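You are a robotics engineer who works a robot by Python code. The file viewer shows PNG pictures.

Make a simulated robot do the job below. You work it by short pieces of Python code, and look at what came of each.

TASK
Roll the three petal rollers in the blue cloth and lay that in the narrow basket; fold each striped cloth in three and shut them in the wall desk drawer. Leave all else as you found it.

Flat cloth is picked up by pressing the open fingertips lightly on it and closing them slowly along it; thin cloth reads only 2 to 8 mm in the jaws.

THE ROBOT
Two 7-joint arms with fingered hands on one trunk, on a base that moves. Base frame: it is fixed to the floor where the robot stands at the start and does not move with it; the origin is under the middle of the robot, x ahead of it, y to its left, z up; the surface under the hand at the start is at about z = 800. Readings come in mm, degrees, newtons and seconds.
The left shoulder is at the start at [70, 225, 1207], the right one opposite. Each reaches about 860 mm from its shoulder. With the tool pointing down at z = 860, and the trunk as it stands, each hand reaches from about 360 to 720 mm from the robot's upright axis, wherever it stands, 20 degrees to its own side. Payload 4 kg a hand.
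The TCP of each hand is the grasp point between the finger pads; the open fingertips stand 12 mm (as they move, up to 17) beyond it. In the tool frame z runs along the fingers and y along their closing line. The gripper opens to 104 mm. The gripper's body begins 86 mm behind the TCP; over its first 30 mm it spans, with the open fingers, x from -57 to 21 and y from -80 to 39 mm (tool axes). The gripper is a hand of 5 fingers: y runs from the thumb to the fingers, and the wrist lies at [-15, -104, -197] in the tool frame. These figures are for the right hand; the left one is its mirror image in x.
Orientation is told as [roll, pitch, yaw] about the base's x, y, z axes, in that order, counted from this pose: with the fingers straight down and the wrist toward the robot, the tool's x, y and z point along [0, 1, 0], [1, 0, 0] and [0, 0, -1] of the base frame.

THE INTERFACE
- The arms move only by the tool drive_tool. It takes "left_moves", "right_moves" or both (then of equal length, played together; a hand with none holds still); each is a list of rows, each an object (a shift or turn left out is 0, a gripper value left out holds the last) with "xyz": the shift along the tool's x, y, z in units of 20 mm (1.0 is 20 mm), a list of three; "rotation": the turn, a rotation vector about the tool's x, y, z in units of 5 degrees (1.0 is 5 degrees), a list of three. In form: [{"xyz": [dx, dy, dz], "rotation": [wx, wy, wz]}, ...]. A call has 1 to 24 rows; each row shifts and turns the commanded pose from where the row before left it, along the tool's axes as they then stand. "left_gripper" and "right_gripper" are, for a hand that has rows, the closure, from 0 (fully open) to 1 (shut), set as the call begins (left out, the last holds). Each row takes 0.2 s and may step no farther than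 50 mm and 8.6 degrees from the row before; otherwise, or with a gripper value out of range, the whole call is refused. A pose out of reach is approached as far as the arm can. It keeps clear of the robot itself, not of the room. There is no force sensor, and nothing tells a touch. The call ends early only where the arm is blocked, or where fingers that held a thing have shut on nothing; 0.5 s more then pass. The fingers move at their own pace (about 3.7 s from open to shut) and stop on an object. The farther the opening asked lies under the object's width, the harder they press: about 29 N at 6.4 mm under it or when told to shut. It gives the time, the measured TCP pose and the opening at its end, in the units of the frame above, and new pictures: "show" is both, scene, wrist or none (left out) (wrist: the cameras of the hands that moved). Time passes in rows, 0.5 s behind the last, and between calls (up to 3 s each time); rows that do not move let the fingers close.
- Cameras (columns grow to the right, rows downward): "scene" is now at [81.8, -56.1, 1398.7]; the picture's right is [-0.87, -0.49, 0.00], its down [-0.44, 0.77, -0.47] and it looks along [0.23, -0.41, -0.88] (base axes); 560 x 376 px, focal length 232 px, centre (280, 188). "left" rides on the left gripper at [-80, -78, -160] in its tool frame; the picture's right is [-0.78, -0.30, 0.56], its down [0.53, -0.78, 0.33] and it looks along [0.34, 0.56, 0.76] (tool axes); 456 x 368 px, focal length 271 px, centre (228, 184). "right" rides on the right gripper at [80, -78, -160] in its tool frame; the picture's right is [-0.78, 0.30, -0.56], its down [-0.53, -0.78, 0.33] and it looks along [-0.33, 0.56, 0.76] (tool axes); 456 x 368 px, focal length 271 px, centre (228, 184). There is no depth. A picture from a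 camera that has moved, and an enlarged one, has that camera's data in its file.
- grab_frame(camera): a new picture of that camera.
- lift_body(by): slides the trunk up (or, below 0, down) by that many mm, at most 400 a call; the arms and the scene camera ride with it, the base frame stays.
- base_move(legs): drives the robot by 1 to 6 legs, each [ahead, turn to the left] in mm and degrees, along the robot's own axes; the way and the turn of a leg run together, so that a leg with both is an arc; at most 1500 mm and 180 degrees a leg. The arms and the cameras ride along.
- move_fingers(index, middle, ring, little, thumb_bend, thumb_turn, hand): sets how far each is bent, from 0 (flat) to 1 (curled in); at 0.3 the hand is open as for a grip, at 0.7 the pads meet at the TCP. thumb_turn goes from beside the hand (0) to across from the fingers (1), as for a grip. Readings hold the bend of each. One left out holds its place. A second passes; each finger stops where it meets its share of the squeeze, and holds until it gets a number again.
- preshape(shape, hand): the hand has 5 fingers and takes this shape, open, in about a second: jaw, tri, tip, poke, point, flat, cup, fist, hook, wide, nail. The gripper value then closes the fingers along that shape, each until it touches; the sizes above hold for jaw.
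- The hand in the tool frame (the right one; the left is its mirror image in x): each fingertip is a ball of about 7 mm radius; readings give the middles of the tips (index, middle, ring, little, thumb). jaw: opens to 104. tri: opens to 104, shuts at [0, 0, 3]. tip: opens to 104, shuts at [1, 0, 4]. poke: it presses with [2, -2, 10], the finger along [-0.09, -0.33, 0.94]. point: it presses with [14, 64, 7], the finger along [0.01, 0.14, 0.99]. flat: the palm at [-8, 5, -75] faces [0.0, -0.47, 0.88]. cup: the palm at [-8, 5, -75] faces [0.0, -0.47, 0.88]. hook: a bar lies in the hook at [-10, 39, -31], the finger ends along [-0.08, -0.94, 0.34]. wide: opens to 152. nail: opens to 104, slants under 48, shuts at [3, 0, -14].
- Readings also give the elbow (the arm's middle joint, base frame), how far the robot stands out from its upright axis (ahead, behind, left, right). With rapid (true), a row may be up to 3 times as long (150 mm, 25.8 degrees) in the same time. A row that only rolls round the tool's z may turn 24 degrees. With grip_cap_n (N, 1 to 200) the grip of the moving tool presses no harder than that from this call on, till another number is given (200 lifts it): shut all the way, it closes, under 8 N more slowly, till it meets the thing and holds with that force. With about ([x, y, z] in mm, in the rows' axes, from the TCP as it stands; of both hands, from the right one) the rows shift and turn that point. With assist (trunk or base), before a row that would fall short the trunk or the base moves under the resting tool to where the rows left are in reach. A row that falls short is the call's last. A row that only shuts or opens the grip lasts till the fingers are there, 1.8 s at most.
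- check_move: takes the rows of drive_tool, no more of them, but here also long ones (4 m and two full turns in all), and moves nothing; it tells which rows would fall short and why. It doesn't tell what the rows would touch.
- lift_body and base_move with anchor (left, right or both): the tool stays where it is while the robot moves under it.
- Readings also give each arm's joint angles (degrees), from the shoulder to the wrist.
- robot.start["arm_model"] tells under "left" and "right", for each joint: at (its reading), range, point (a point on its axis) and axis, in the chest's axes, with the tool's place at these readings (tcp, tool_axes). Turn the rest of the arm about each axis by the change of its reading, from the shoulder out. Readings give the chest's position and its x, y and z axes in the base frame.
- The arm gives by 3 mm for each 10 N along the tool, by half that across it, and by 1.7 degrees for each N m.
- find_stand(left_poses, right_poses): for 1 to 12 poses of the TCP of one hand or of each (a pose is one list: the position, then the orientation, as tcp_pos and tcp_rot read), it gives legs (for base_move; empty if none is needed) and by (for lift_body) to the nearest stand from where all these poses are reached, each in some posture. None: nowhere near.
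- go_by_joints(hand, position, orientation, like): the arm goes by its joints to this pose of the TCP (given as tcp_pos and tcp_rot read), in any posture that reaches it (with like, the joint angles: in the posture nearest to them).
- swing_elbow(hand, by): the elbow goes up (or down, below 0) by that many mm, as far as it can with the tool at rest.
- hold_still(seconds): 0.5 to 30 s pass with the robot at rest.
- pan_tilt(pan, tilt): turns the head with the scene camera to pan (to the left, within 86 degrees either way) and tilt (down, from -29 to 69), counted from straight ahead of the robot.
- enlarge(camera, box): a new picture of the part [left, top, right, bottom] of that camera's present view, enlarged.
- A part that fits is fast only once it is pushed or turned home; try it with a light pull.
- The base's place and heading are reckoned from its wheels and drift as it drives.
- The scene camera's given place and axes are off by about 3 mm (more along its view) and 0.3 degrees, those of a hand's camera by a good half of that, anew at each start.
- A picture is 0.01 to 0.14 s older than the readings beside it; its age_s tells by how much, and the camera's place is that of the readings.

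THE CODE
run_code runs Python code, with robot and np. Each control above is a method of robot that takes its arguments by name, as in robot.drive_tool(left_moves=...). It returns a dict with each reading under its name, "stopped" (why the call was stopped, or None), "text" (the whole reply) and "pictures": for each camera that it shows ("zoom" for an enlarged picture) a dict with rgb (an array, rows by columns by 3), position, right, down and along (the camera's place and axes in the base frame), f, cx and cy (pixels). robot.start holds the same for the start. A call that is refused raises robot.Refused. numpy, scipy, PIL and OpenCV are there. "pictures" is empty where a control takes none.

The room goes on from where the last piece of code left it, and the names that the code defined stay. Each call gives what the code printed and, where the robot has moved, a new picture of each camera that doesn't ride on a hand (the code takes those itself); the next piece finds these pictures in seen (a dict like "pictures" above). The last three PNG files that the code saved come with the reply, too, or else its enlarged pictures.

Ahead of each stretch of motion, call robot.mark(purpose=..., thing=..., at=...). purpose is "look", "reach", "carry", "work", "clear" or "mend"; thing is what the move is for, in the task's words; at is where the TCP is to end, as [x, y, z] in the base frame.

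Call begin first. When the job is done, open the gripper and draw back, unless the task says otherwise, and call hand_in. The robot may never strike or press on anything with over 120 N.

Request:
begin()

```text
The code runs in /workdir/runs/start0.
clock: 0.0
left_tcp_pos: [367.9, -62.2, 827.4]
left_tcp_rot: [0.0, 0.0, 0.0]
left_width: 103.7
left_shape: jaw
left_bend: [0.3, 0.3, 0.3, 0.3, 0.3, 0.97]
left_fingertips: [[-6.4, 58.0, 3.7], [10.5, 59.6, 3.9], [28.0, 60.7, 0.4], [43.3, 57.3, -19.1], [-0.2, -58.9, 2.0]]
left_joint angles: [1.4, -7.3, -52.5, 114.5, -31.8, -95.0, 41.8]
left_elbow: [90.0, 167.0, 882.0]
right_tcp_pos: [354.7, -463.6, 832.0]
right_tcp_rot: [0.1, 0.1, 0.0]
right_width: 103.7
right_shape: jaw
right_bend: [0.3, 0.3, 0.3, 0.3, 0.3, 0.97]
right_fingertips: [[5.9, 57.3, 2.6], [-11.4, 58.6, 3.9], [-27.6, 59.0, -0.9], [-43.0, 56.8, -18.8], [-0.2, -59.3, 1.6]]
right_joint angles: [-6.5, 107.4, -48.4, 119.4, -10.4, -17.0, 111.5]
right_elbow: [93.0, -545.0, 1289.0]
trunk travel left (down, up): [-702.0, 238.0]
robot x, y, heading: [-1.1, -2.1, -0.1]
stands out: [440.0, 270.0, 310.0, 610.0]
chest position: [0.1, -0.4, 1206.7]
chest axes: [[1.0, 0.0, -0.0001], [0.0, 1.0, 0.0002], [0.0001, -0.0002, 1.0]]
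head pan, tilt: [-60.4, 62.2]
at 0 s; pictures: scene
```

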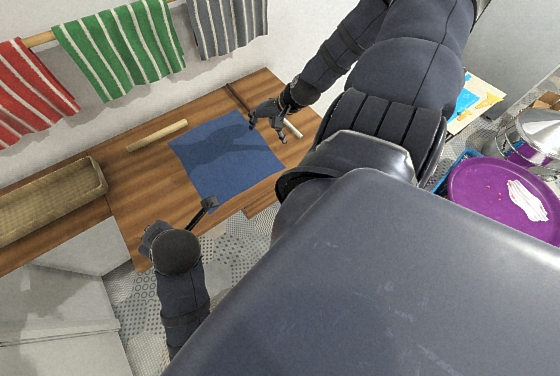

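```python
import numpy as np, json
from PIL import Image
print({k:v for k,v in robot.start.items() if k not in('pictures',)})
for k,p in robot.start['pictures'].items(): print(k,{a:b for a,b in p.items() if a!='rgb'})
print([x for x in dir(robot) if not x.startswith('_')])
def save(p,name,s=2):
    im=Image.fromarray(p['rgb']); im=im.resize((im.width*s,im.height*s),Image.LANCZOS); im.save(name)
r=robot.grab_frame(camera='left'); save(r['pictures']['left'],'l.png')
r=robot.grab_frame(camera='right'); save(r['pictures']['right'],'r.png')
r=robot.grab_frame(camera='scene'); save(r['pictures']['scene'],'s.png',3)
```

```text
{'stopped': None, 'text': 'clock: 0.0\nleft_tcp_pos: [367.9, -62.2, 827.4]\nleft_tcp_rot: [0.0, 0.0, 0.0]\nleft_width: 103.7\nleft_shape: jaw\nleft_bend: [0.3, 0.3, 0.3, 0.3, 0.3, 0.97]\nleft_fingertips: [[-6.4, 58.0, 3.7], [10.5, 59.6, 3.9], [28.0, 60.7, 0.4], [43.3, 57.3, -19.1], [-0.2, -58.9, 2.0]]\nleft_joint angles: [1.4, -7.3, -52.5, 114.5, -31.8, -95.0, 41.8]\nleft_elbow: [90.0, 167.0, 882.0]\nright_tcp_pos: [354.7, -463.6, 832.0]\nright_tcp_rot: [0.1, 0.1, 0.0]\nright_width: 103.7\nright_shape: jaw\nright_bend: [0.3, 0.3, 0.3, 0.3, 0.3, 0.97]\nright_fingertips: [[5.9, 57.3, 2.6], [-11.4, 58.6, 3.9], [-27.6, 59.0, -0.9], [-43.0, 56.8, -18.8], [-0.2, -59.3, 1.6]]\nright_joint angles: [-6.5, 107.4, -48.4, 119.4, -10.4, -17.0, 111.5]\nright_elbow: [93.0, -545.0, 1289.0]\ntrunk travel left (down, up): [-702.0, 238.0]\nrobot x, y, heading: [-1.1, -2.1, -0.1]\nstands out: [440.0, 270.0, 310.0, 610.0]\nchest position: [0.1, -0.4, 1206.7]\nchest axes: [[1.0, 0.0, -0.0001], [0.0, 1.0, 0.0002], [0.0001, -0.0002, 1.0]]\nhead pan, tilt: [-60.4, 62.2]', 'clock': 0.0, 'left_tcp_pos': [367.9, -62.2, 827.4], 'left_tcp_rot': [0.0, 0.0, 0.0], 'left_width': 103.7,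 'left_shape': 'jaw', 'left_bend': [0.3, 0.3, 0.3, 0.3, 0.3, 0.97], 'left_fingertips': [[-6.4, 58.0, 3.7], [10.5, 59.6, 3.9], [28.0, 60.7, 0.4], [43.3, 57.3, -19.1], [-0.2, -58.9, 2.0]], 'left_joint angles': [1.4, -7.3, -52.5, 114.5, -31.8, -95.0, 41.8], 'left_elbow': [90.0, 167.0, 882.0], 'right_tcp_pos': [354.7, -463.6, 832.0], 'right_tcp_rot': [0.1, 0.1, 0.0], 'right_width': 103.7, 'right_shape': 'jaw', 'right_bend': [0.3, 0.3, 0.3, 0.3, 0.3, 0.97], 'right_fingertips': [[5.9, 57.3, 2.6], [-11.4, 58.6, 3.9], [-27.6, 59.0, -0.9], [-43.0, 56.8, -18.8], [-0.2, -59.3, 1.6]], 'right_joint angles': [-6.5, 107.4, -48.4, 119.4, -10.4, -17.0, 111.5], 'right_elbow': [93.0, -545.0, 1289.0], 'trunk travel left (down, up)': [-702.0, 238.0], 'robot x, y, heading': [-1.1, -2.1, -0.1], 'stands out': [440.0, 270.0, 310.0, 610.0], 'chest position': [0.1, -0.4, 1206.7], 'chest axes': [[1.0, 0.0, -0.0001], [0.0, 1.0, 0.0002], [0.0001, -0.0002, 1.0]], 'head pan, tilt': [-60.4, 62.2], 'arm_model': {'left': {'at': [1.42, -7.27, -52.52, 114.51, -31.77, -95.02, 41.79], 'range': [[-66.0, 170.0], [-23.0, 147.0], [-147.0, 147.0], [2.0, 144.0], [-164.0, 164.0], [-115.0, 115.0], [-172.0, 172.0]], 'point': [[69.9, 155.3, 0.0], [69.9, 225.3, 0.0], [72.3, 212.7, -98.2], [90.1, 167.7, -324.9], [149.3, 93.1, -290.7], [263.3, -46.8, -181.8], [296.4, -46.8, -225.8]], 'axis': [[0.0, -1.0, 0.0002], [0.9997, 0.0, 0.0249], [-0.0247, 0.1267, 0.9916], [-0.7952, -0.6036, 0.0573], [-0.541, 0.6636, -0.5166], [-0.5319, -0.7458, -0.401], [-0.6015, -0.0005, 0.7988]], 'slides': [False, False, False, False, False, False, False], 'tcp': [367.7, -61.7, -379.1], 'tool_axes': [[-0.0005, 1.0, 0.0003], [1.0, 0.0005, -0.0003], [-0.0003, 0.0003, -1.0]]}, 'right': {'at': [-6.47, 107.37, -48.38, 119.37, -10.4, -17.05, 111.46], 'range':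 [[-66.0, 170.0], [-23.0, 147.0], [-147.0, 147.0], [2.0, 144.0], [-164.0, 164.0], [-115.0, 115.0], [-172.0, 172.0]], 'point': [[69.9, -154.7, 0.1], [69.9, -224.7, 0.1], [73.2, -319.2, 29.5], [92.6, -544.1, 82.4], [147.3, -535.8, -2.3], [250.3, -478.2, -176.9], [283.4, -478.2, -220.9]], 'axis': [[0.0, -1.0, 0.0002], [-0.9936, 0.0, 0.1126], [0.0336, -0.9543, 0.2969], [0.8141, 0.1985, 0.5457], [0.4887, 0.2733, -0.8285], [0.7441, 0.3652, 0.5594], [0.6007, 0.0004, -0.7994]], 'slides': [False, False, False, False, False, False, False], 'tcp': [354.5, -463.1, -374.3], 'tool_axes': [[0.0004, 1.0, 0.0008], [1.0, -0.0004, -0.0013], [-0.0013, 0.0008, -1.0]]}}}
scene {'position': array([  81.8,  -56.1, 1398.7]), 'right': array([-0.8695, -0.4939,  0.    ]), 'down': array([-0.4369,  0.7692, -0.4663]), 'along': array([ 0.2303, -0.4054, -0.8846]), 'f': 232.3, 'cx': 280.0, 'cy': 188.0, 'age_s': 0.04}
right {'position': array([ 277.2, -384. ,  992.4]), 'right': array([ 0.2957, -0.7772,  0.5554]), 'down': array([-0.7771, -0.5338, -0.3332]), 'along': array([ 0.5555, -0.3331, -0.7618]), 'f': 271.1, 'cx': 228.0, 'cy': 184.0, 'age_s': 0.04}
left {'position': array([ 290.4, -142.8,  987. ]), 'right': array([-0.2953, -0.7756, -0.5579]), 'down': array([-0.7768,  0.5349, -0.3324]), 'along': array([ 0.5563,  0.3352, -0.7604]), 'f': 271.1, 'cx': 228.0, 'cy': 184.0, 'age_s': 0.038}
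['Refused', 'start']
at 0 s; pictures: l.png, r.png, s.png
```

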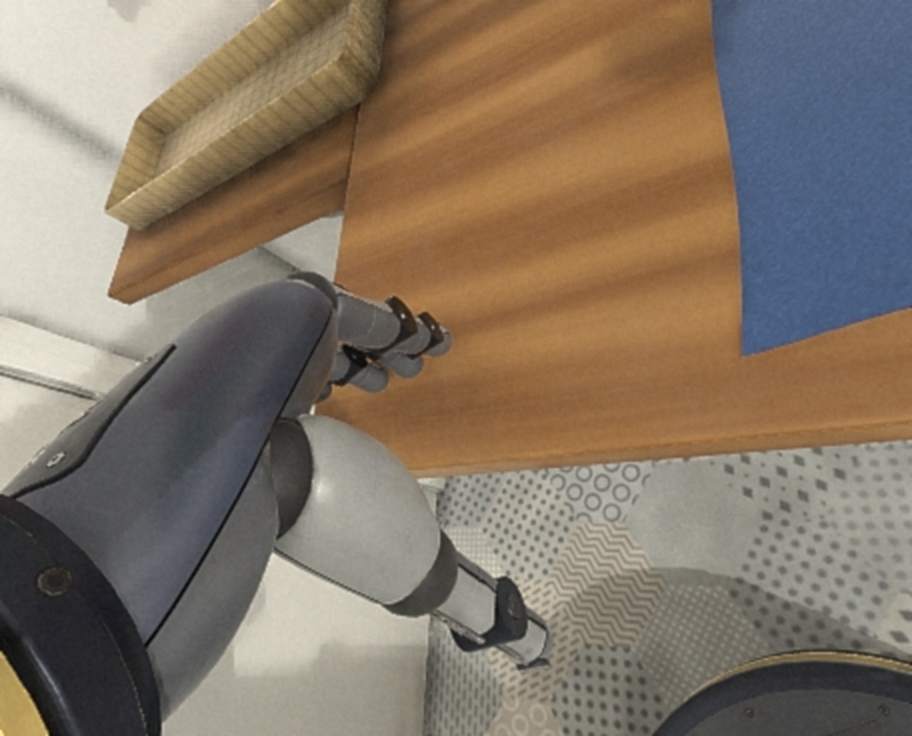

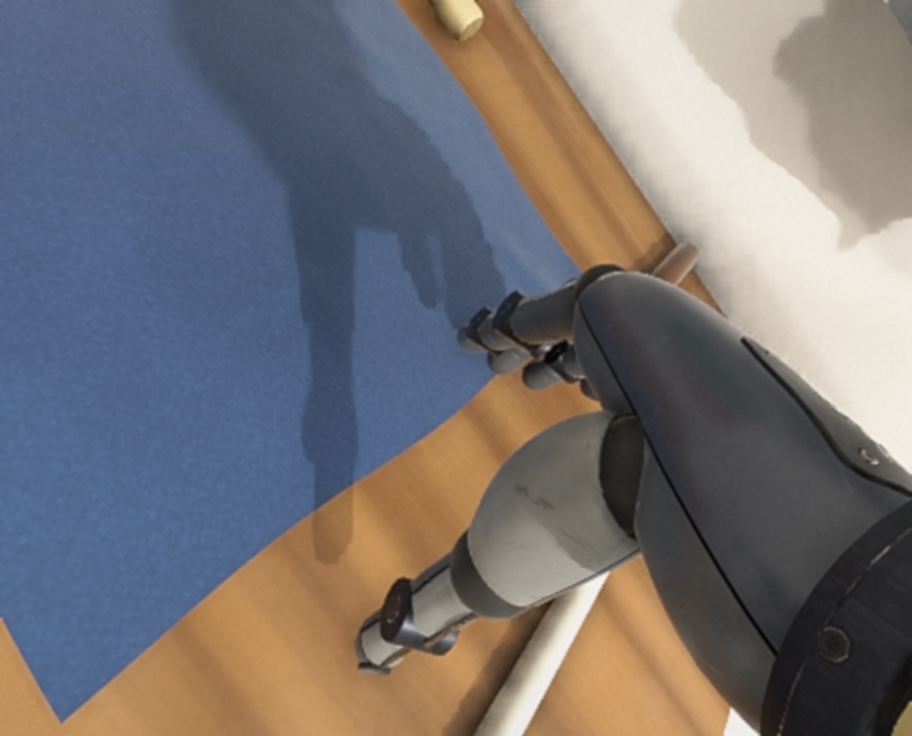

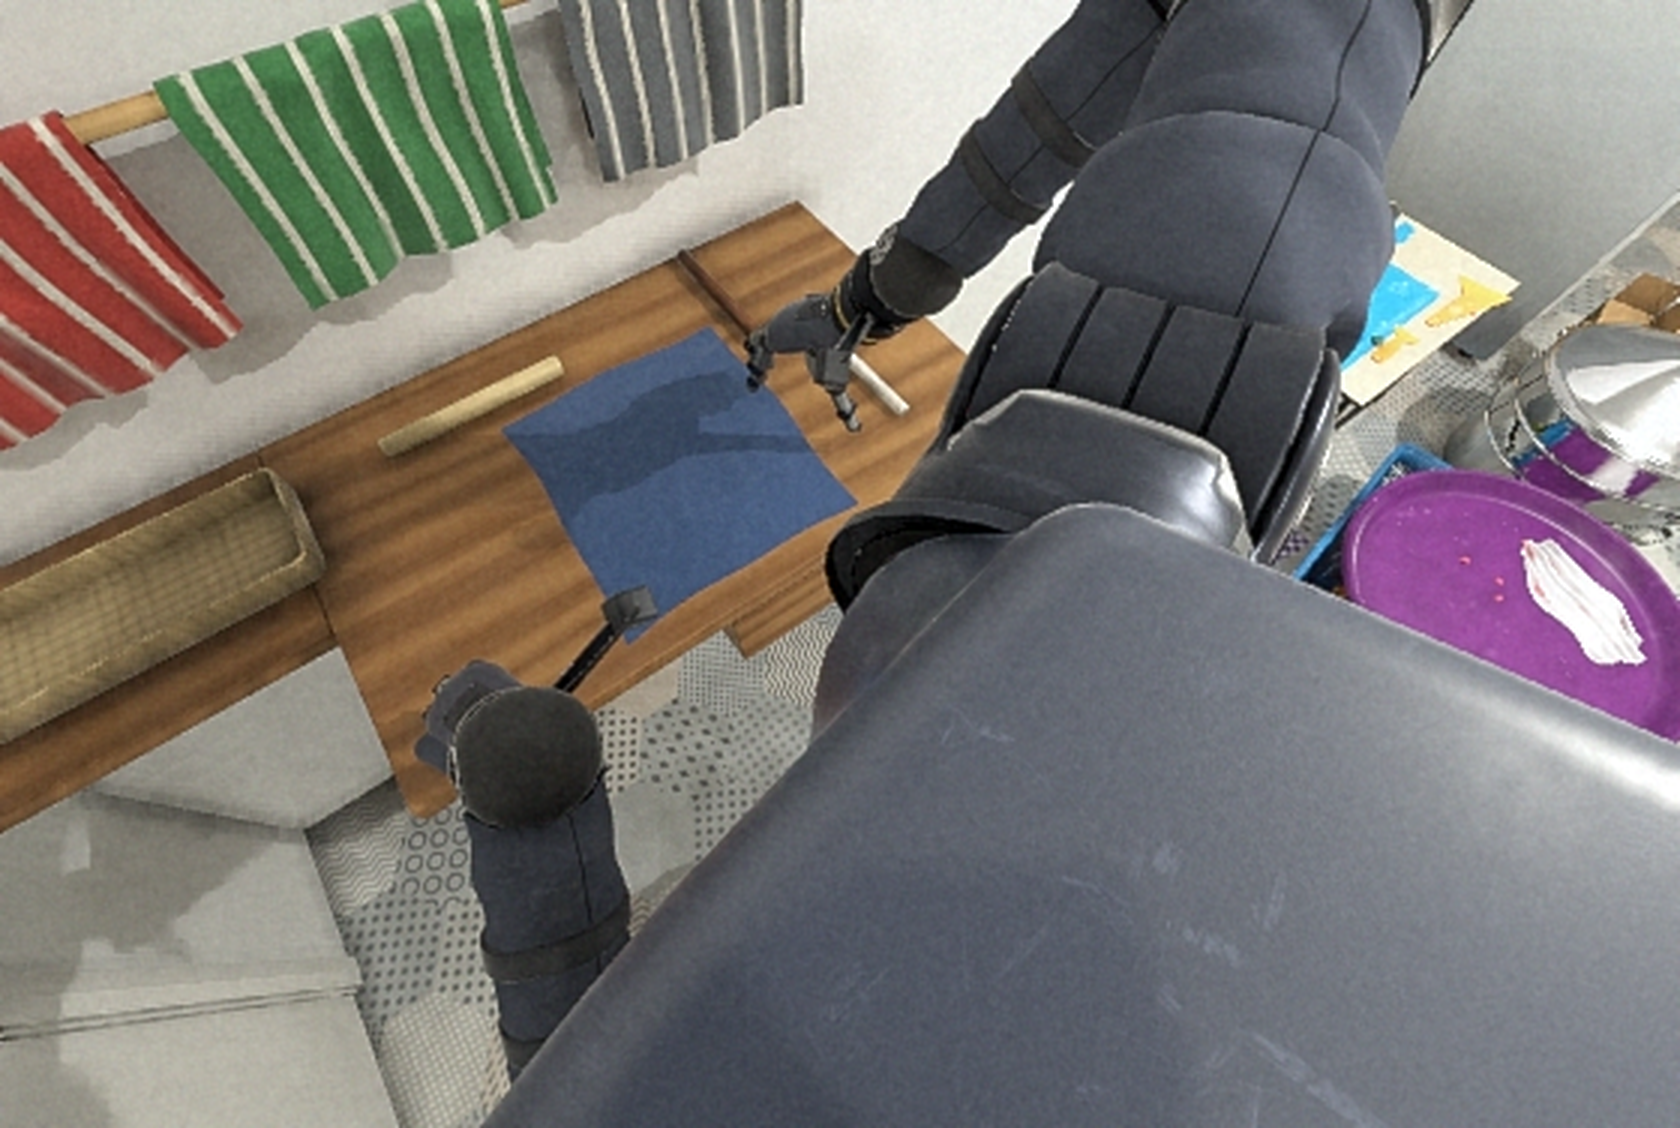

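```python
import pickle, cv2
PICS={}
def keep(name,p):
    PICS[name]=p
    return p
def ray(p,u,v):
    d=p['along']+p['right']*(u-p['cx'])/p['f']+p['down']*(v-p['cy'])/p['f']
    return d/np.linalg.norm(d)
def onz(p,u,v,z):
    d=ray(p,u,v); o=np.array(p['position']); return o+d*(z-o[2])/d[2]
def onx(p,u,v,x):
    d=ray(p,u,v); o=np.array(p['position']); return o+d*(x-o[0])/d[0]
def proj(p,P):
    q=np.array(P,float)-p['position']; z=q@p['along']
    return np.array([p['cx']+p['f']*(q@p['right'])/z,p['cy']+p['f']*(q@p['down'])/z])
def tri(*obs):
    A=np.zeros((3,3));b=np.zeros(3)
    for p,u,v in obs:
        d=ray(p,u,v);M=np.eye(3)-np.outer(d,d);A+=M;b+=M@p['position']
    X=np.linalg.solve(A,b)
    return X,[round(float(np.linalg.norm(proj(p,X)-[u,v])),1) for p,u,v in obs]
np.set_printoptions(precision=1,suppress=True)
keep('s0',robot.grab_frame(camera='scene')['pictures']['scene'])
keep('l0',robot.grab_frame(camera='left')['pictures']['left'])
keep('r0',robot.grab_frame(camera='right')['pictures']['right'])
z=robot.enlarge(camera='scene',box=[110,50,330,230])['pictures']['zoom']; keep('z0',z); print({a:b for a,b in z.items() if a!='rgb'},z['rgb'].shape); save(z,'z.png',2)
robot.mark(purpose='look',thing='wall desk, rail and basket',at=[367.9,-62.2,827.4])
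r=robot.pan_tilt(pan=-15,tilt=42); keep('s1',r['pictures']['scene']); save(PICS['s1'],'s.png',3)
print({a:b for a,b in PICS['s1'].items() if a!='rgb'})
```

```text
{'position': array([  81.8,  -56.1, 1398.7]), 'right': array([-0.9, -0.5,  0. ]), 'down': array([-0.4,  0.8, -0.5]), 'along': array([ 0.2, -0.4, -0.9]), 'f': 485.2, 'cx': 405.3, 'cy': 288.3, 'age_s': 0.04} (376, 560, 3)
{'position': array([ 130.8,  -22.2, 1424.9]), 'right': array([-0.3, -1. , -0. ]), 'down': array([-0.6,  0.2, -0.7]), 'along': array([ 0.7, -0.2, -0.7]), 'f': 232.3, 'cx': 280.0, 'cy': 188.0, 'age_s': 0.033}
at 2 s; pictures: scene, z.png, s.png
```

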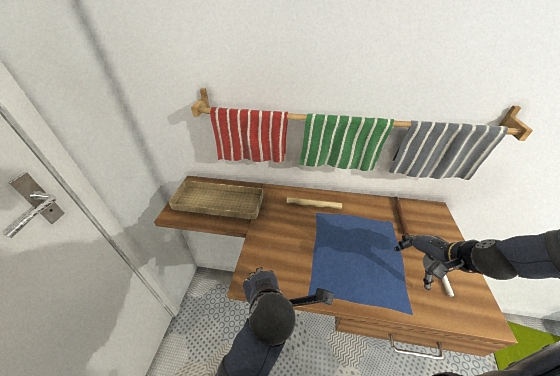

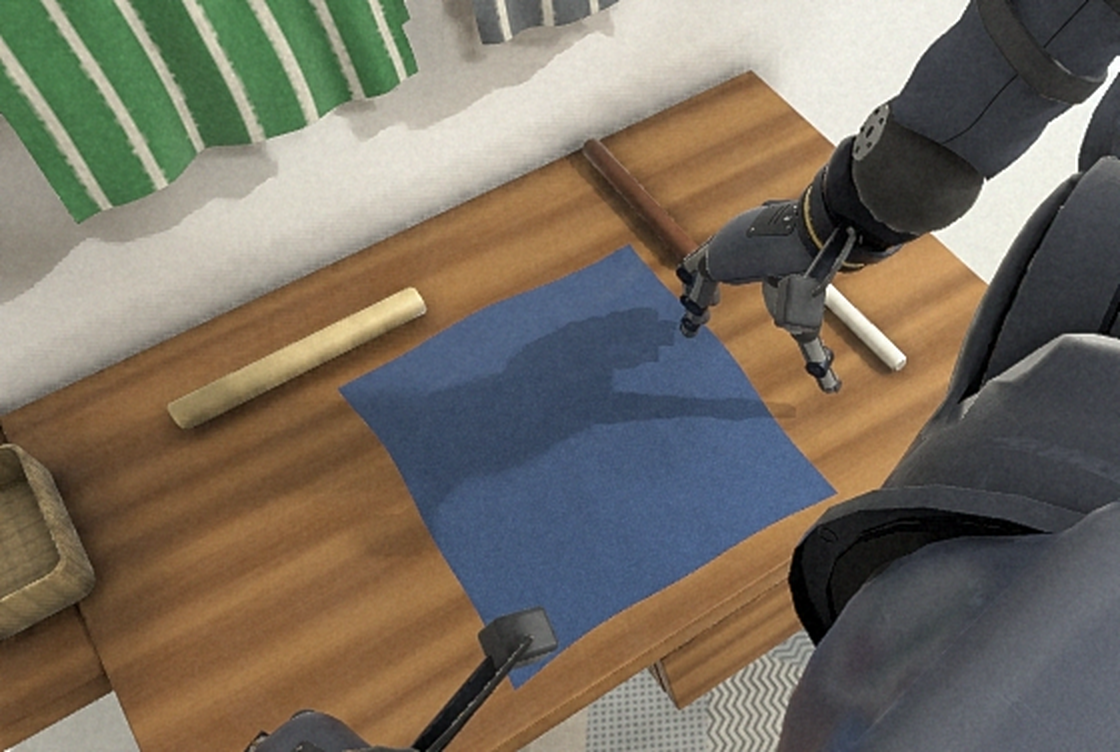

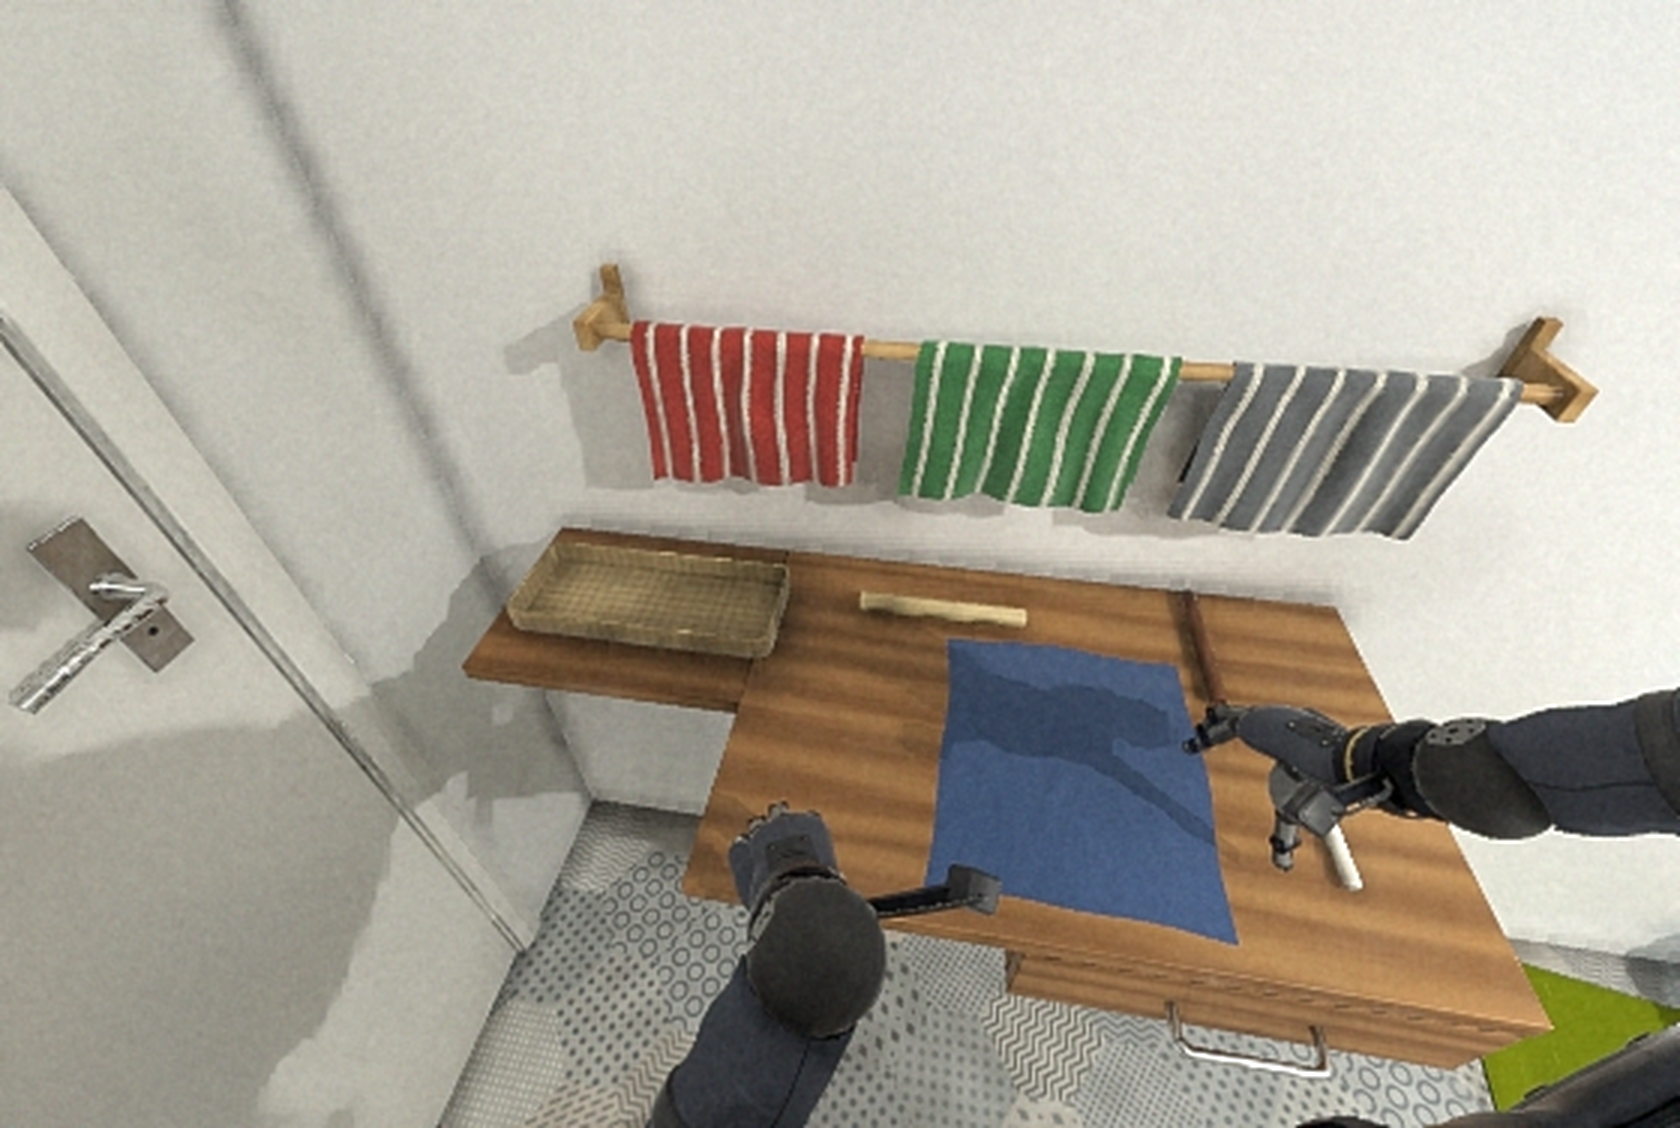

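```python
def zoom(cam,box,name,s=2):
    z=robot.enlarge(camera=cam,box=box)['pictures']['zoom']; keep(name,z); save(z,name+'.png',s); return z
zoom('scene',[270,180,530,365],'z1')
zoom('scene',[145,160,305,260],'z2')
zoom('scene',[180,75,540,200],'z3',3)
for n in ['z1','z2','z3']: print(PICS[n]['rgb'].shape,PICS[n]['f'])
```

```text
(376, 560, 3) 472.1
(376, 560, 3) 813.0
(376, 560, 3) 361.3
at 2 s; pictures: z1.png, z2.png, z3.png
```

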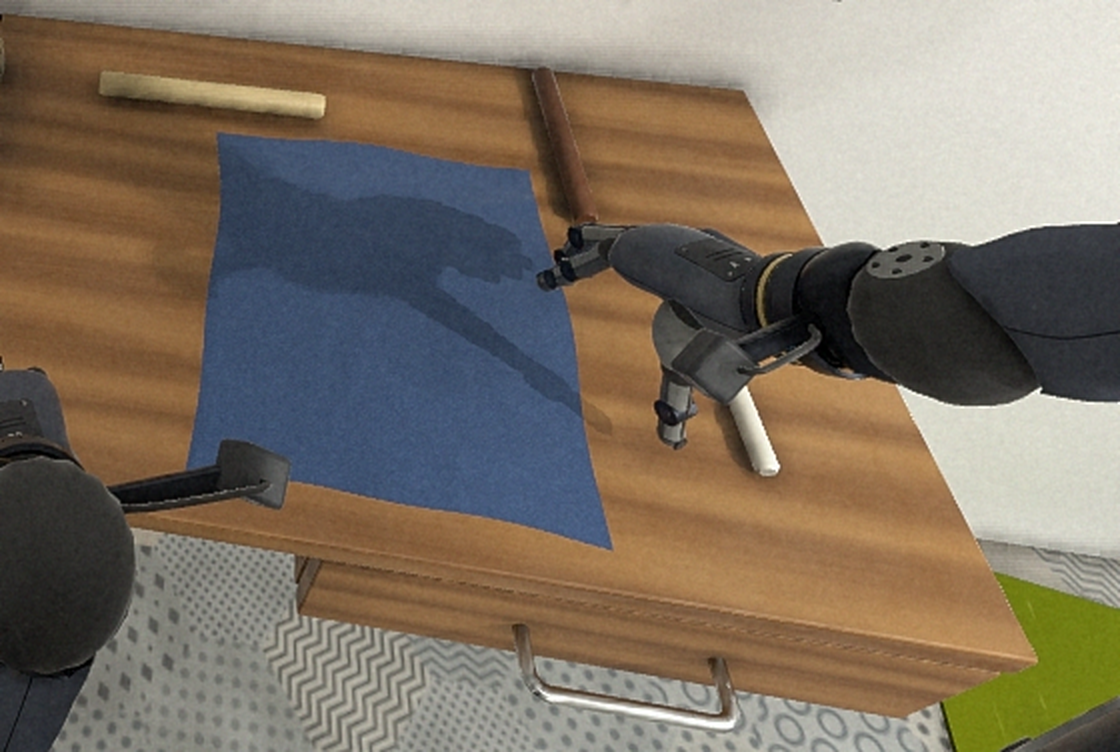

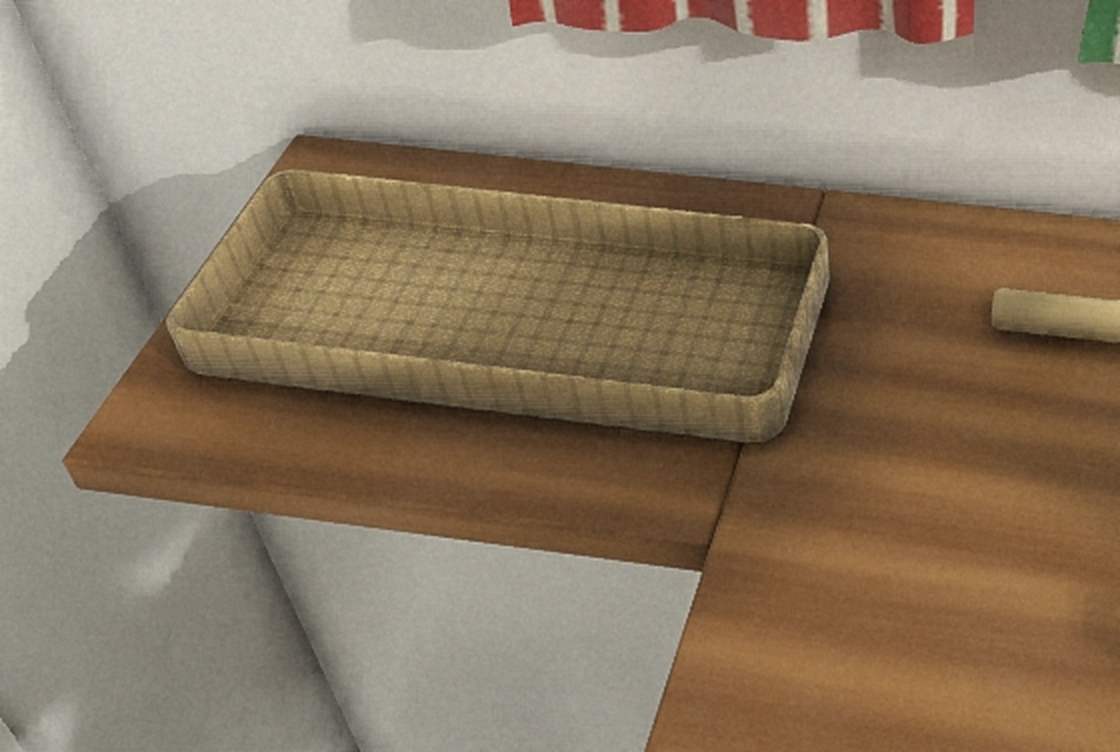

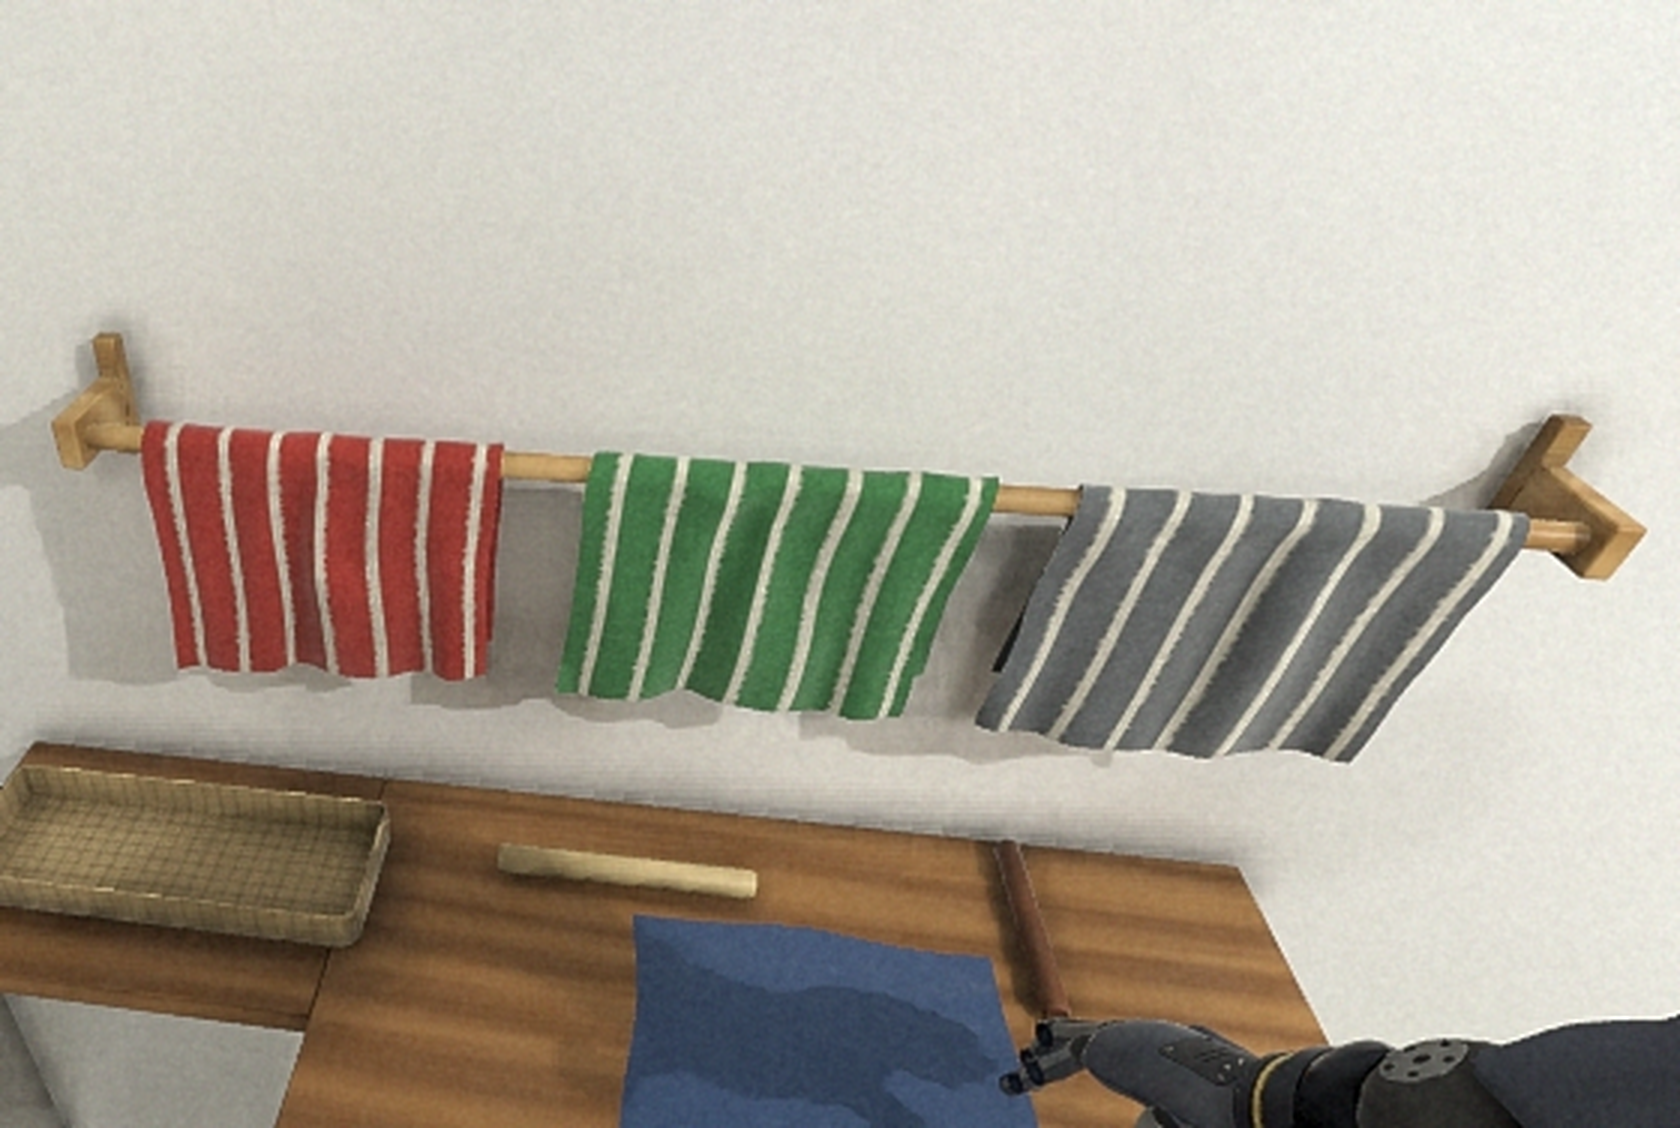

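```python
def o(n,u,v,s=2): return (PICS[n],u/s,v/s)
print('near right corner',tri(o('z1',612,549),o('z0',837,493),o('r0',63,722)))
print('near left corner',tri(o('z0',514,688),o('l0',744,356)))
print('far left',tri(o('z1',218,133),o('z0',339,388)))
print('far right',tri(o('z1',528,171),o('z0',630,246)))
print('yellow right end',tri(o('z1',324,106),o('z0',420,301),o('r0',470,27)))
print('shelf corner',tri(o('z2',63,460),o('l0',109,296)))
print('shelf corner b',tri(o('z2',79,487),o('l0',129,303)))
print('basket corner',tri(o('z2',168,325),o('l0',107,208)))
print('shelf-desk',tri(o('z2',701,572),o('l0',342,212)))
```

```text
near right corner (array([ 254.7, -400. ,  800. ]), [0.5, 0.2, 1.6])
near left corner (array([ 351.5, -156.2,  832.2]), [0.4, 0.9])
far left (array([ 639.9, -294. ,  797.8]), [0.3, 0.3])
far right (array([ 532. , -535.1,  794.7]), [0.1, 0.0])
yellow right end (array([ 633.9, -390. ,  810.2]), [0.8, 0.8, 0.2])
shelf corner (array([748.5, 266.5, 793.9]), [1.1, 0.6])
shelf corner b (array([746.9, 264.6, 775.2]), [0.1, 0.1])
basket corner (array([796.6, 209. , 829.3]), [0.8, 0.4])
shelf-desk (array([591.9, -25.8, 796.4]), [7.5, 5.4])
at 2 s; pictures: none, as the robot has not moved
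```

```python
def Z(n,u,v,z=798,s=2): return onz(PICS[n],u/s,v/s,z)
pts={'desk FR':Z('z1',1036,659),'desk BR':Z('z1',744,90),'desk BL':Z('z2',823,191),'desk FL':Z('s1',683,890,s=3),'shelf BL':Z('z2',300,135),'shelf FL':Z('z2',63,460),
'blue NR':Z('z1',612,549),'blue NL':Z('z0',514,688),'blue NL2':Z('l0',744,356),'blue FL':Z('z1',218,133),'blue FR':Z('z1',528,171),
'yel L':Z('z1',101,83,809),'yel R':Z('z1',324,106,809),'brown far':Z('z1',541,72,808),'brown near':Z('z1',587,220,808),'white near':Z('z1',767,468,806),'white mid':Z('z1',738,400,806)}
for k,v in pts.items(): print(k,v)
e=pts['desk BR']-pts['shelf BL']; print(np.degrees(np.arctan2(e[1],e[0])))
e=pts['desk FR']-pts['desk FL']; print(np.degrees(np.arctan2(e[1],e[0])))
e=pts['desk BR']-pts['desk FR']; print(np.degrees(np.arctan2(e[1],e[0])))
e=pts['desk BL']-pts['desk FL']; print(np.degrees(np.arctan2(e[1],e[0])))
```

```text
desk FR [ 142.2 -595.3  798. ]
desk BR [ 561.7 -784.5  798. ]
desk BL [ 846.4 -141.2  798. ]
desk FL [422.3  43.  798. ]
shelf BL [981.2 156.8 798. ]
shelf FL [745.7 264.2 798. ]
blue NR [ 255.3 -400.7  798. ]
blue NL [ 367.3 -162.5  798. ]
blue NL2 [ 365.4 -158.8  798. ]
blue FL [ 639.4 -293.4  798. ]
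blue FR [ 529.9 -532.4  798. ]
yel L [ 716.  -207.7  809. ]
yel R [ 635.9 -392.4  809. ]
brown far [ 623.7 -607.9  808. ]
brown near [ 467.4 -539.3  808. ]
white near [ 269.2 -525.4  806. ]
white mid [ 312.1 -542.5  806. ]
-114.01634785363537
-113.69120084041116
-24.27992504497653
-23.47343686388105
at 2 s; pictures: none, as the robot has not moved
```

```python
from scipy.spatial.transform import Rotation as Rot, Slerp
TH=np.radians(-24.0)
RD=Rot.from_euler('z',TH).as_matrix()   # desk -> base
def toD(P): return RD.T@np.array(P,float)
def toB(P): return RD@np.array(P,float)
def onU(n,u,v,U,s=2):
    p=PICS[n]; d=toD(ray(p,u/s,v/s)); o_=toD(p['position']); return o_+d*(U-o_[0])/d[0]
def onV(n,u,v,V,s=2):
    p=PICS[n]; d=toD(ray(p,u/s,v/s)); o_=toD(p['position']); return o_+d*(V-o_[1])/d[1]
def onZ(n,u,v,z=798,s=2): return toD(Z(n,u,v,z,s))
def T(*obs):
    X,e=tri(*obs); return toD(X),e
for k,v in pts.items(): print(k,toD(v))
print('bracket R junction',onU('z3',1545,458,822,3),'L',onU('z3',112,378,822,3))
zz=onU('z3',1545,458,822,3)[2]
print('outer',onZ('z3',1620,532,zz,3),onZ('z3',1645,532,zz,3),onZ('z3',53,418,zz,3),onZ('z3',75,420,zz,3))
print('green top L',T(o('z3',593,455,3),o('s0',155,82,3)))
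print('green bot L',T(o('z3',557,691,3),o('z0',79,223)))
print('green bot R',T(o('z3',903,714,3),o('z0',417,72)))
print('grey bot L',T(o('z3',977,722,3),o('z0',483,43)))
print('grey bot R',T(o('z3',1349,763,3),o('s0',803,103,3)))
print('red bot R',T(o('z3',486,675,3),o('s0',243,328,3)))
print('red top R',T(o('z3',503,446,3),o('s0',58,112,3)))
print('basket',[onZ('z2',u,v,835) for u,v in [(168,325),(283,170),(826,228),(772,395)]])
print('basket bottom',[onZ('z2',u,v,798) for u,v in [(188,371),(768,441)]])
print('drawer',onU('z1',303,613,372),onU('z1',320,562,372),onU('z1',905,716,372), T(o('z1',303,613),o('z0',682,708)))
print('handle',onU('z1',520,628,372),onU('z1',716,662,372))
```

```text
desk FR [ 372. -486.  798.]
desk BR [ 832.3 -488.2  798. ]
desk BL [830.7 215.2 798. ]
desk FL [368.3 211.  798. ]
shelf BL [832.6 542.3 798. ]
shelf FL [573.8 544.6 798. ]
blue NR [ 396.2 -262.2  798. ]
blue NL [401.7   1.  798. ]
blue NL2 [398.4   3.6 798. ]
blue FL [703.5  -8.  798. ]
blue FR [ 700.7 -270.9  798. ]
yel L [738.5 101.5 809. ]
yel R [740.5 -99.8 809. ]
brown far [ 817.  -301.6  808. ]
brown near [ 646.3 -302.5  808. ]
white near [ 459.6 -370.5  806. ]
white mid [ 505.8 -368.6  806. ]
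bracket R junction [ 822.  -496.  1148.9] L [ 822.   385.5 1144. ]
outer [ 730.2 -483.7 1148.9] [ 732.2 -496.6 1148.9] [ 742.1  389.9 1148.9] [ 741.3  375.1 1148.9]
green top L (array([ 773. ,   53.6, 1135.7]), [0.9, 0.9])
green bot L (array([758.8,  66.5, 962.5]), [0.3, 0.5])
green bot R (array([ 738. , -163.8,  983.6]), [1.0, 1.5])
grey bot L (array([ 747.6, -215.6,  977. ]), [0.3, 0.4])
grey bot R (array([ 744.2, -446.2,  974.3]), [0.1, 0.0])
red bot R (array([737.4, 115.2, 986. ]), [0.4, 0.3])
red top R (array([ 769.2,  110.1, 1138.2]), [0.2, 0.2])
basket [array([636.9, 510.3, 835. ]), array([760.1, 507.8, 835. ]), array([759.7, 196.5, 835. ]), array([637.8, 197.4, 835. ])]
basket bottom [array([639.1, 513. , 798. ]), array([639.5, 202.5, 798. ])]
drawer [372.  -94.3 671.9] [372.  -89.5 768.2] [ 372.  -485.8  671.6] (array([371.1, -93.8, 674.1]), [0.2, 0.1])
handle [ 372.  -229.3  712.7] [ 372.  -351.8  711. ]
at 2 s; pictures: none, as the robot has not moved
```

```python
from scipy.optimize import least_squares
R0=np.array([[0,1,0],[1,0,0],[0,0,-1.]]).T
def Rb(rpy): return Rot.from_euler('xyz',rpy,degrees=True).as_matrix()@R0
def rpy_of(R): return Rot.from_matrix(R@R0.T).as_euler('xyz',degrees=True)
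AM=robot.start['arm_model']
def fk(h,q,full=False):
    m=AM[h]; R=np.eye(3); t=np.zeros(3); P=[]
    for i in range(7):
        a=np.array(m['axis'][i]);a=a/np.linalg.norm(a); p=np.array(m['point'][i])
        P.append(R@p+t)
        Ri=Rot.from_rotvec(a*np.radians(q[i]-m['at'][i])).as_matrix()
        t=R@(p-Ri@p)+t; R=R@Ri
    X=R@np.array(m['tcp'])+t; RT=R@np.array(m['tool_axes']).T
    return (X,RT,P) if full else (X,RT)
def ik(h,Pc,Rc,q0,w=0.02):
    m=AM[h]; lo=np.array(m['range'])[:,0]+3; hi=np.array(m['range'])[:,1]-3
    q0=np.clip(q0,lo+.01,hi-.01)
    def f(q):
        X,RT=fk(h,q); return np.r_[X-Pc,Rot.from_matrix(RT@Rc.T).as_rotvec()*200,w*(q-q0)]
    s=least_squares(f,q0,bounds=(lo,hi),max_nfev=60)
    return s.x,np.linalg.norm(s.fun[:3]),np.degrees(np.linalg.norm(s.fun[3:6])/200)
def chestT(stand): # stand: U,V,heading in desk frame (deg), chest z
    return np.array([stand[0],stand[1],stand[3]]),Rot.from_euler('z',stand[2],degrees=True).as_matrix()
def ikD(h,P,R,stand,q0,w=0.02):
    c,Rc=chestT(stand); q,e1,e2=ik(h,Rc.T@(np.array(P)-c),Rc.T@R,np.array(q0,float),w)
    J=fk(h,q,True)[2]
    return q,round(e1,1),round(e2,1),Rc@J[3]+c,Rc@J[5]+c
S=dict(robot.start)
for h in['left','right']:
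    X,RT,P=fk(h,AM[h]['at'],True); print(h,X,np.linalg.norm(P[3]-P[1]),np.linalg.norm(P[5]-P[3]))
    print(' joint pts in tool',[RT.T@(p-X) for p in P[4:]], RT.T@np.array(AM[h]['axis'][6])*100)
qn={'left':[20,25,-20,90,0,-50,0],'right':[20,25,-20,90,0,-50,0]}
for stand in [(0,0,0,1207),(40,-130,0,1207)]:
  print(stand)
  for h,P,rp in [('left',(420,-70,810),(0,0,0)),('right',(420,-190,810),(0,0,0)),('left',(690,-70,820),(0,0,0)),('right',(690,-190,820),(0,0,0)),('left',(500,-70,820),(0,40,0)),('right',(500,-190,820),(0,40,0)),('left',(650,-70,820),(0,40,0)),('right',(650,-190,820),(0,40,0)),('left',(450,-70,820),(0,-40,0)),('right',(450,-190,820),(0,-40,0)),('left',(740,0,808),(0,0,0)),('right',(730,-302,808),(0,0,90)),('right',(530,-370,808),(0,0,90)),('left',(698,354,830),(0,0,0))]:
    print(h,P,rp,*ikD(h,P,Rb(rp),stand,qn[h]))
```

```text
left [ 367.7  -61.7 -379.1] 330.58404377707035 310.6221176928649
 joint pts in tool [array([ 154.9, -218.3,  -88.3]), array([  15. , -104.5, -197.3]), array([  15. ,  -71.3, -153.3])] [  0.  -60.2 -79.9]
right [ 354.5 -463.1 -374.3] 330.61297615187465 310.56173299361916
 joint pts in tool [array([ -72.5, -207.7, -371.8]), array([ -15. , -104.5, -197.3]), array([ -15. ,  -71.3, -153.3])] [ 0.  60.2 79.9]
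(0, 0, 0, 1207)
left (420, -70, 810) (0, 0, 0) [  1.7 -14.5 -42.5 104.7 -32.9 -85.5  34.8] 0.0 0.0 [ 94.1 129.5 891.5] [ 315.6  -55.  1007.3]
right (420, -190, 810) (0, 0, 0) [ -7.5  15.  -13.  127.9   1.3 -81.5  19.5] 0.0 0.0 [  47.5 -306.   887.4] [ 315.6 -205.  1007.3]
left (690, -70, 820) (0, 0, 0) [ 50.7 -20.  -25.5  38.9 -13.1 -60.9  36.5] 0.0 0.0 [ 319.   104.3 1026.5] [ 585.5  -55.  1017.3]
right (690, -190, 820) (0, 0, 0) [ 37.7   7.4 -15.3  69.1   7.9 -68.   12.3] 0.0 0.0 [ 285.8 -262.1  959.5] [ 585.6 -205.  1017.3]
left (500, -70, 820) (0, 40, 0) [  41.   -20.   -24.4   58.3    3.8 -105.7   32. ] 0.0 0.0 [285.3 104.7 987.1] [ 546.8  -55.  1038.2]
right (500, -190, 820) (0, 40, 0) [  34.3   15.5  -23.3   82.9   28.  -112.    21.8] 0.0 0.0 [ 265.6 -305.5  953.1] [ 546.8 -205.  1038.3]
left (650, -70, 820) (0, 40, 0) [ 72.7 -20.  -65.3   7.6  58.1 -71.2  28.7] 30.0 9.3 [ 362.5   95.3 1124.7] [ 636.9  -28.8 1048.8]
right (650, -190, 820) (0, 40, 0) [ 71.8   0.1 -31.1   7.5  30.3 -80.1   3.9] 3.7 1.2 [ 388.7 -215.2 1120.2] [ 688.7 -205.2 1040.2]
left (450, -70, 820) (0, -40, 0) [ -0.1  -0.1 -58.2  98.7 -70.2 -61.7  72.5] 0.0 0.0 [ 79.9 207.9 877. ] [243.2 -55.  904. ]
right (450, -190, 820) (0, -40, 0) [-28.   -1.7  -2.8 121.1  -8.1 -16.3   5.4] 0.0 0.0 [ -67.2 -214.3  906.4] [ 243.2 -205.   904. ]
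left (740, 0, 808) (0, 0, 0) [ 60.2 -15.6 -22.3  21.5  -6.  -48.9  30.6] 0.1 0.0 [ 353.   129.2 1066. ] [ 635.5   15.1 1005.2]
right (730, -302, 808) (0, 0, 90) [  70.1   16.5  -43.1    7.2   83.1  -73.6 -110. ] 39.7 12.2 [ 376.1 -305.4 1111.9] [ 663.7 -381.1 1022.7]
right (530, -370, 808) (0, 0, 90) [  34.5   33.7   -7.    60.4   68.8 -101.1  -95.2] 0.1 0.0 [ 242.4 -406.   991.1] [ 545.  -474.4 1005.3]
left (698, 354, 830) (0, 0, 0) [ 40.9  21.5  -8.6  60.9  24.5 -63.9  -3.6] 0.0 0.0 [286.5 343.6 987.1] [ 593.5  369.  1027.2]
(40, -130, 0, 1207)
left (420, -70, 810) (0, 0, 0) [-10.1  -0.3 -32.2 126.6 -23.2 -84.8  25.2] 0.0 0.0 [ 68.4  83.  879.3] [ 315.5  -55.  1007.3]
right (420, -190, 810) (0, 0, 0) [-10.1  -0.2 -32.1 126.7 -23.2 -84.8  25.2] 0.0 0.0 [  68.5 -342.8  879.3] [ 315.6 -205.  1007.3]
left (690, -70, 820) (0, 0, 0) [ 33.5  -5.  -21.2  74.5  -6.2 -73.1  22.8] 0.0 0.0 [306.3  59.4 943.5] [ 585.5  -55.  1017.3]
right (690, -190, 820) (0, 0, 0) [ 33.7  -4.2 -22.2  74.5  -5.3 -73.2  23.6] 0.0 0.0 [ 307.8 -323.   944.2] [ 585.6 -205.  1017.3]
left (500, -70, 820) (0, 40, 0) [  35.8    8.5  -38.9   87.    31.4 -112.    41.4] 0.0 0.0 [314.5 131.3 949.8] [ 546.8  -55.  1038.2]
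right (500, -190, 820) (0, 40, 0) [  35.8    8.5  -38.9   87.    31.4 -112.    41.3] 0.0 0.0 [ 314.5 -391.3  950. ] [ 546.8 -205.  1038.2]
left (650, -70, 820) (0, 40, 0) [ 59.8  -9.8 -17.6  29.7  11.2 -92.4  17.2] 0.1 0.0 [ 399.7   33.1 1060.5] [ 696.7  -54.9 1038.2]
right (650, -190, 820) (0, 40, 0) [ 59.6 -10.4 -14.9  29.8   8.5 -92.5  16.4] 0.0 0.0 [ 398.9 -290.  1060.1] [ 696.8 -205.  1038.3]
left (450, -70, 820) (0, -40, 0) [-18.6  13.9 -42.5 118.2 -69.7 -47.4  70.1] 0.0 0.0 [ 20.5 161.4 895.7] [243.2 -55.  904. ]
right (450, -190, 820) (0, -40, 0) [-18.7  13.9 -42.4 118.2 -69.7 -47.2  70.1] 0.0 0.0 [  20.1 -420.9  895.9] [ 243.2 -205.   904. ]
left (740, 0, 808) (0, 0, 0) [ 40.2   0.7 -17.6  62.2   1.8 -65.   16.8] 0.0 0.0 [337.3  93.1 967.1] [ 635.5   15.  1005.3]
right (730, -302, 808) (0, 0, 90) [  69.     6.   -28.7    7.3   67.4  -76.1 -101.5] 12.4 3.9 [ 423.6 -379.7 1105.7] [ 718.5 -402.9 1011. ]
right (530, -370, 808) (0, 0, 90) [ 23.3  29.5 -12.6  86.3  69.5 -95.3 -74.4] 0.0 0.0 [ 242.1 -513.5  949. ] [ 545.  -474.4 1005.3]
left (698, 354, 830) (0, 0, 0) [ 38.6  32.4  -1.2  55.9  37.1 -62.7 -18.7] 0.0 0.0 [ 299.7  271.5 1001.6] [ 593.5  369.  1027.2]
at 2 s; pictures: none, as the robot has not moved
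```

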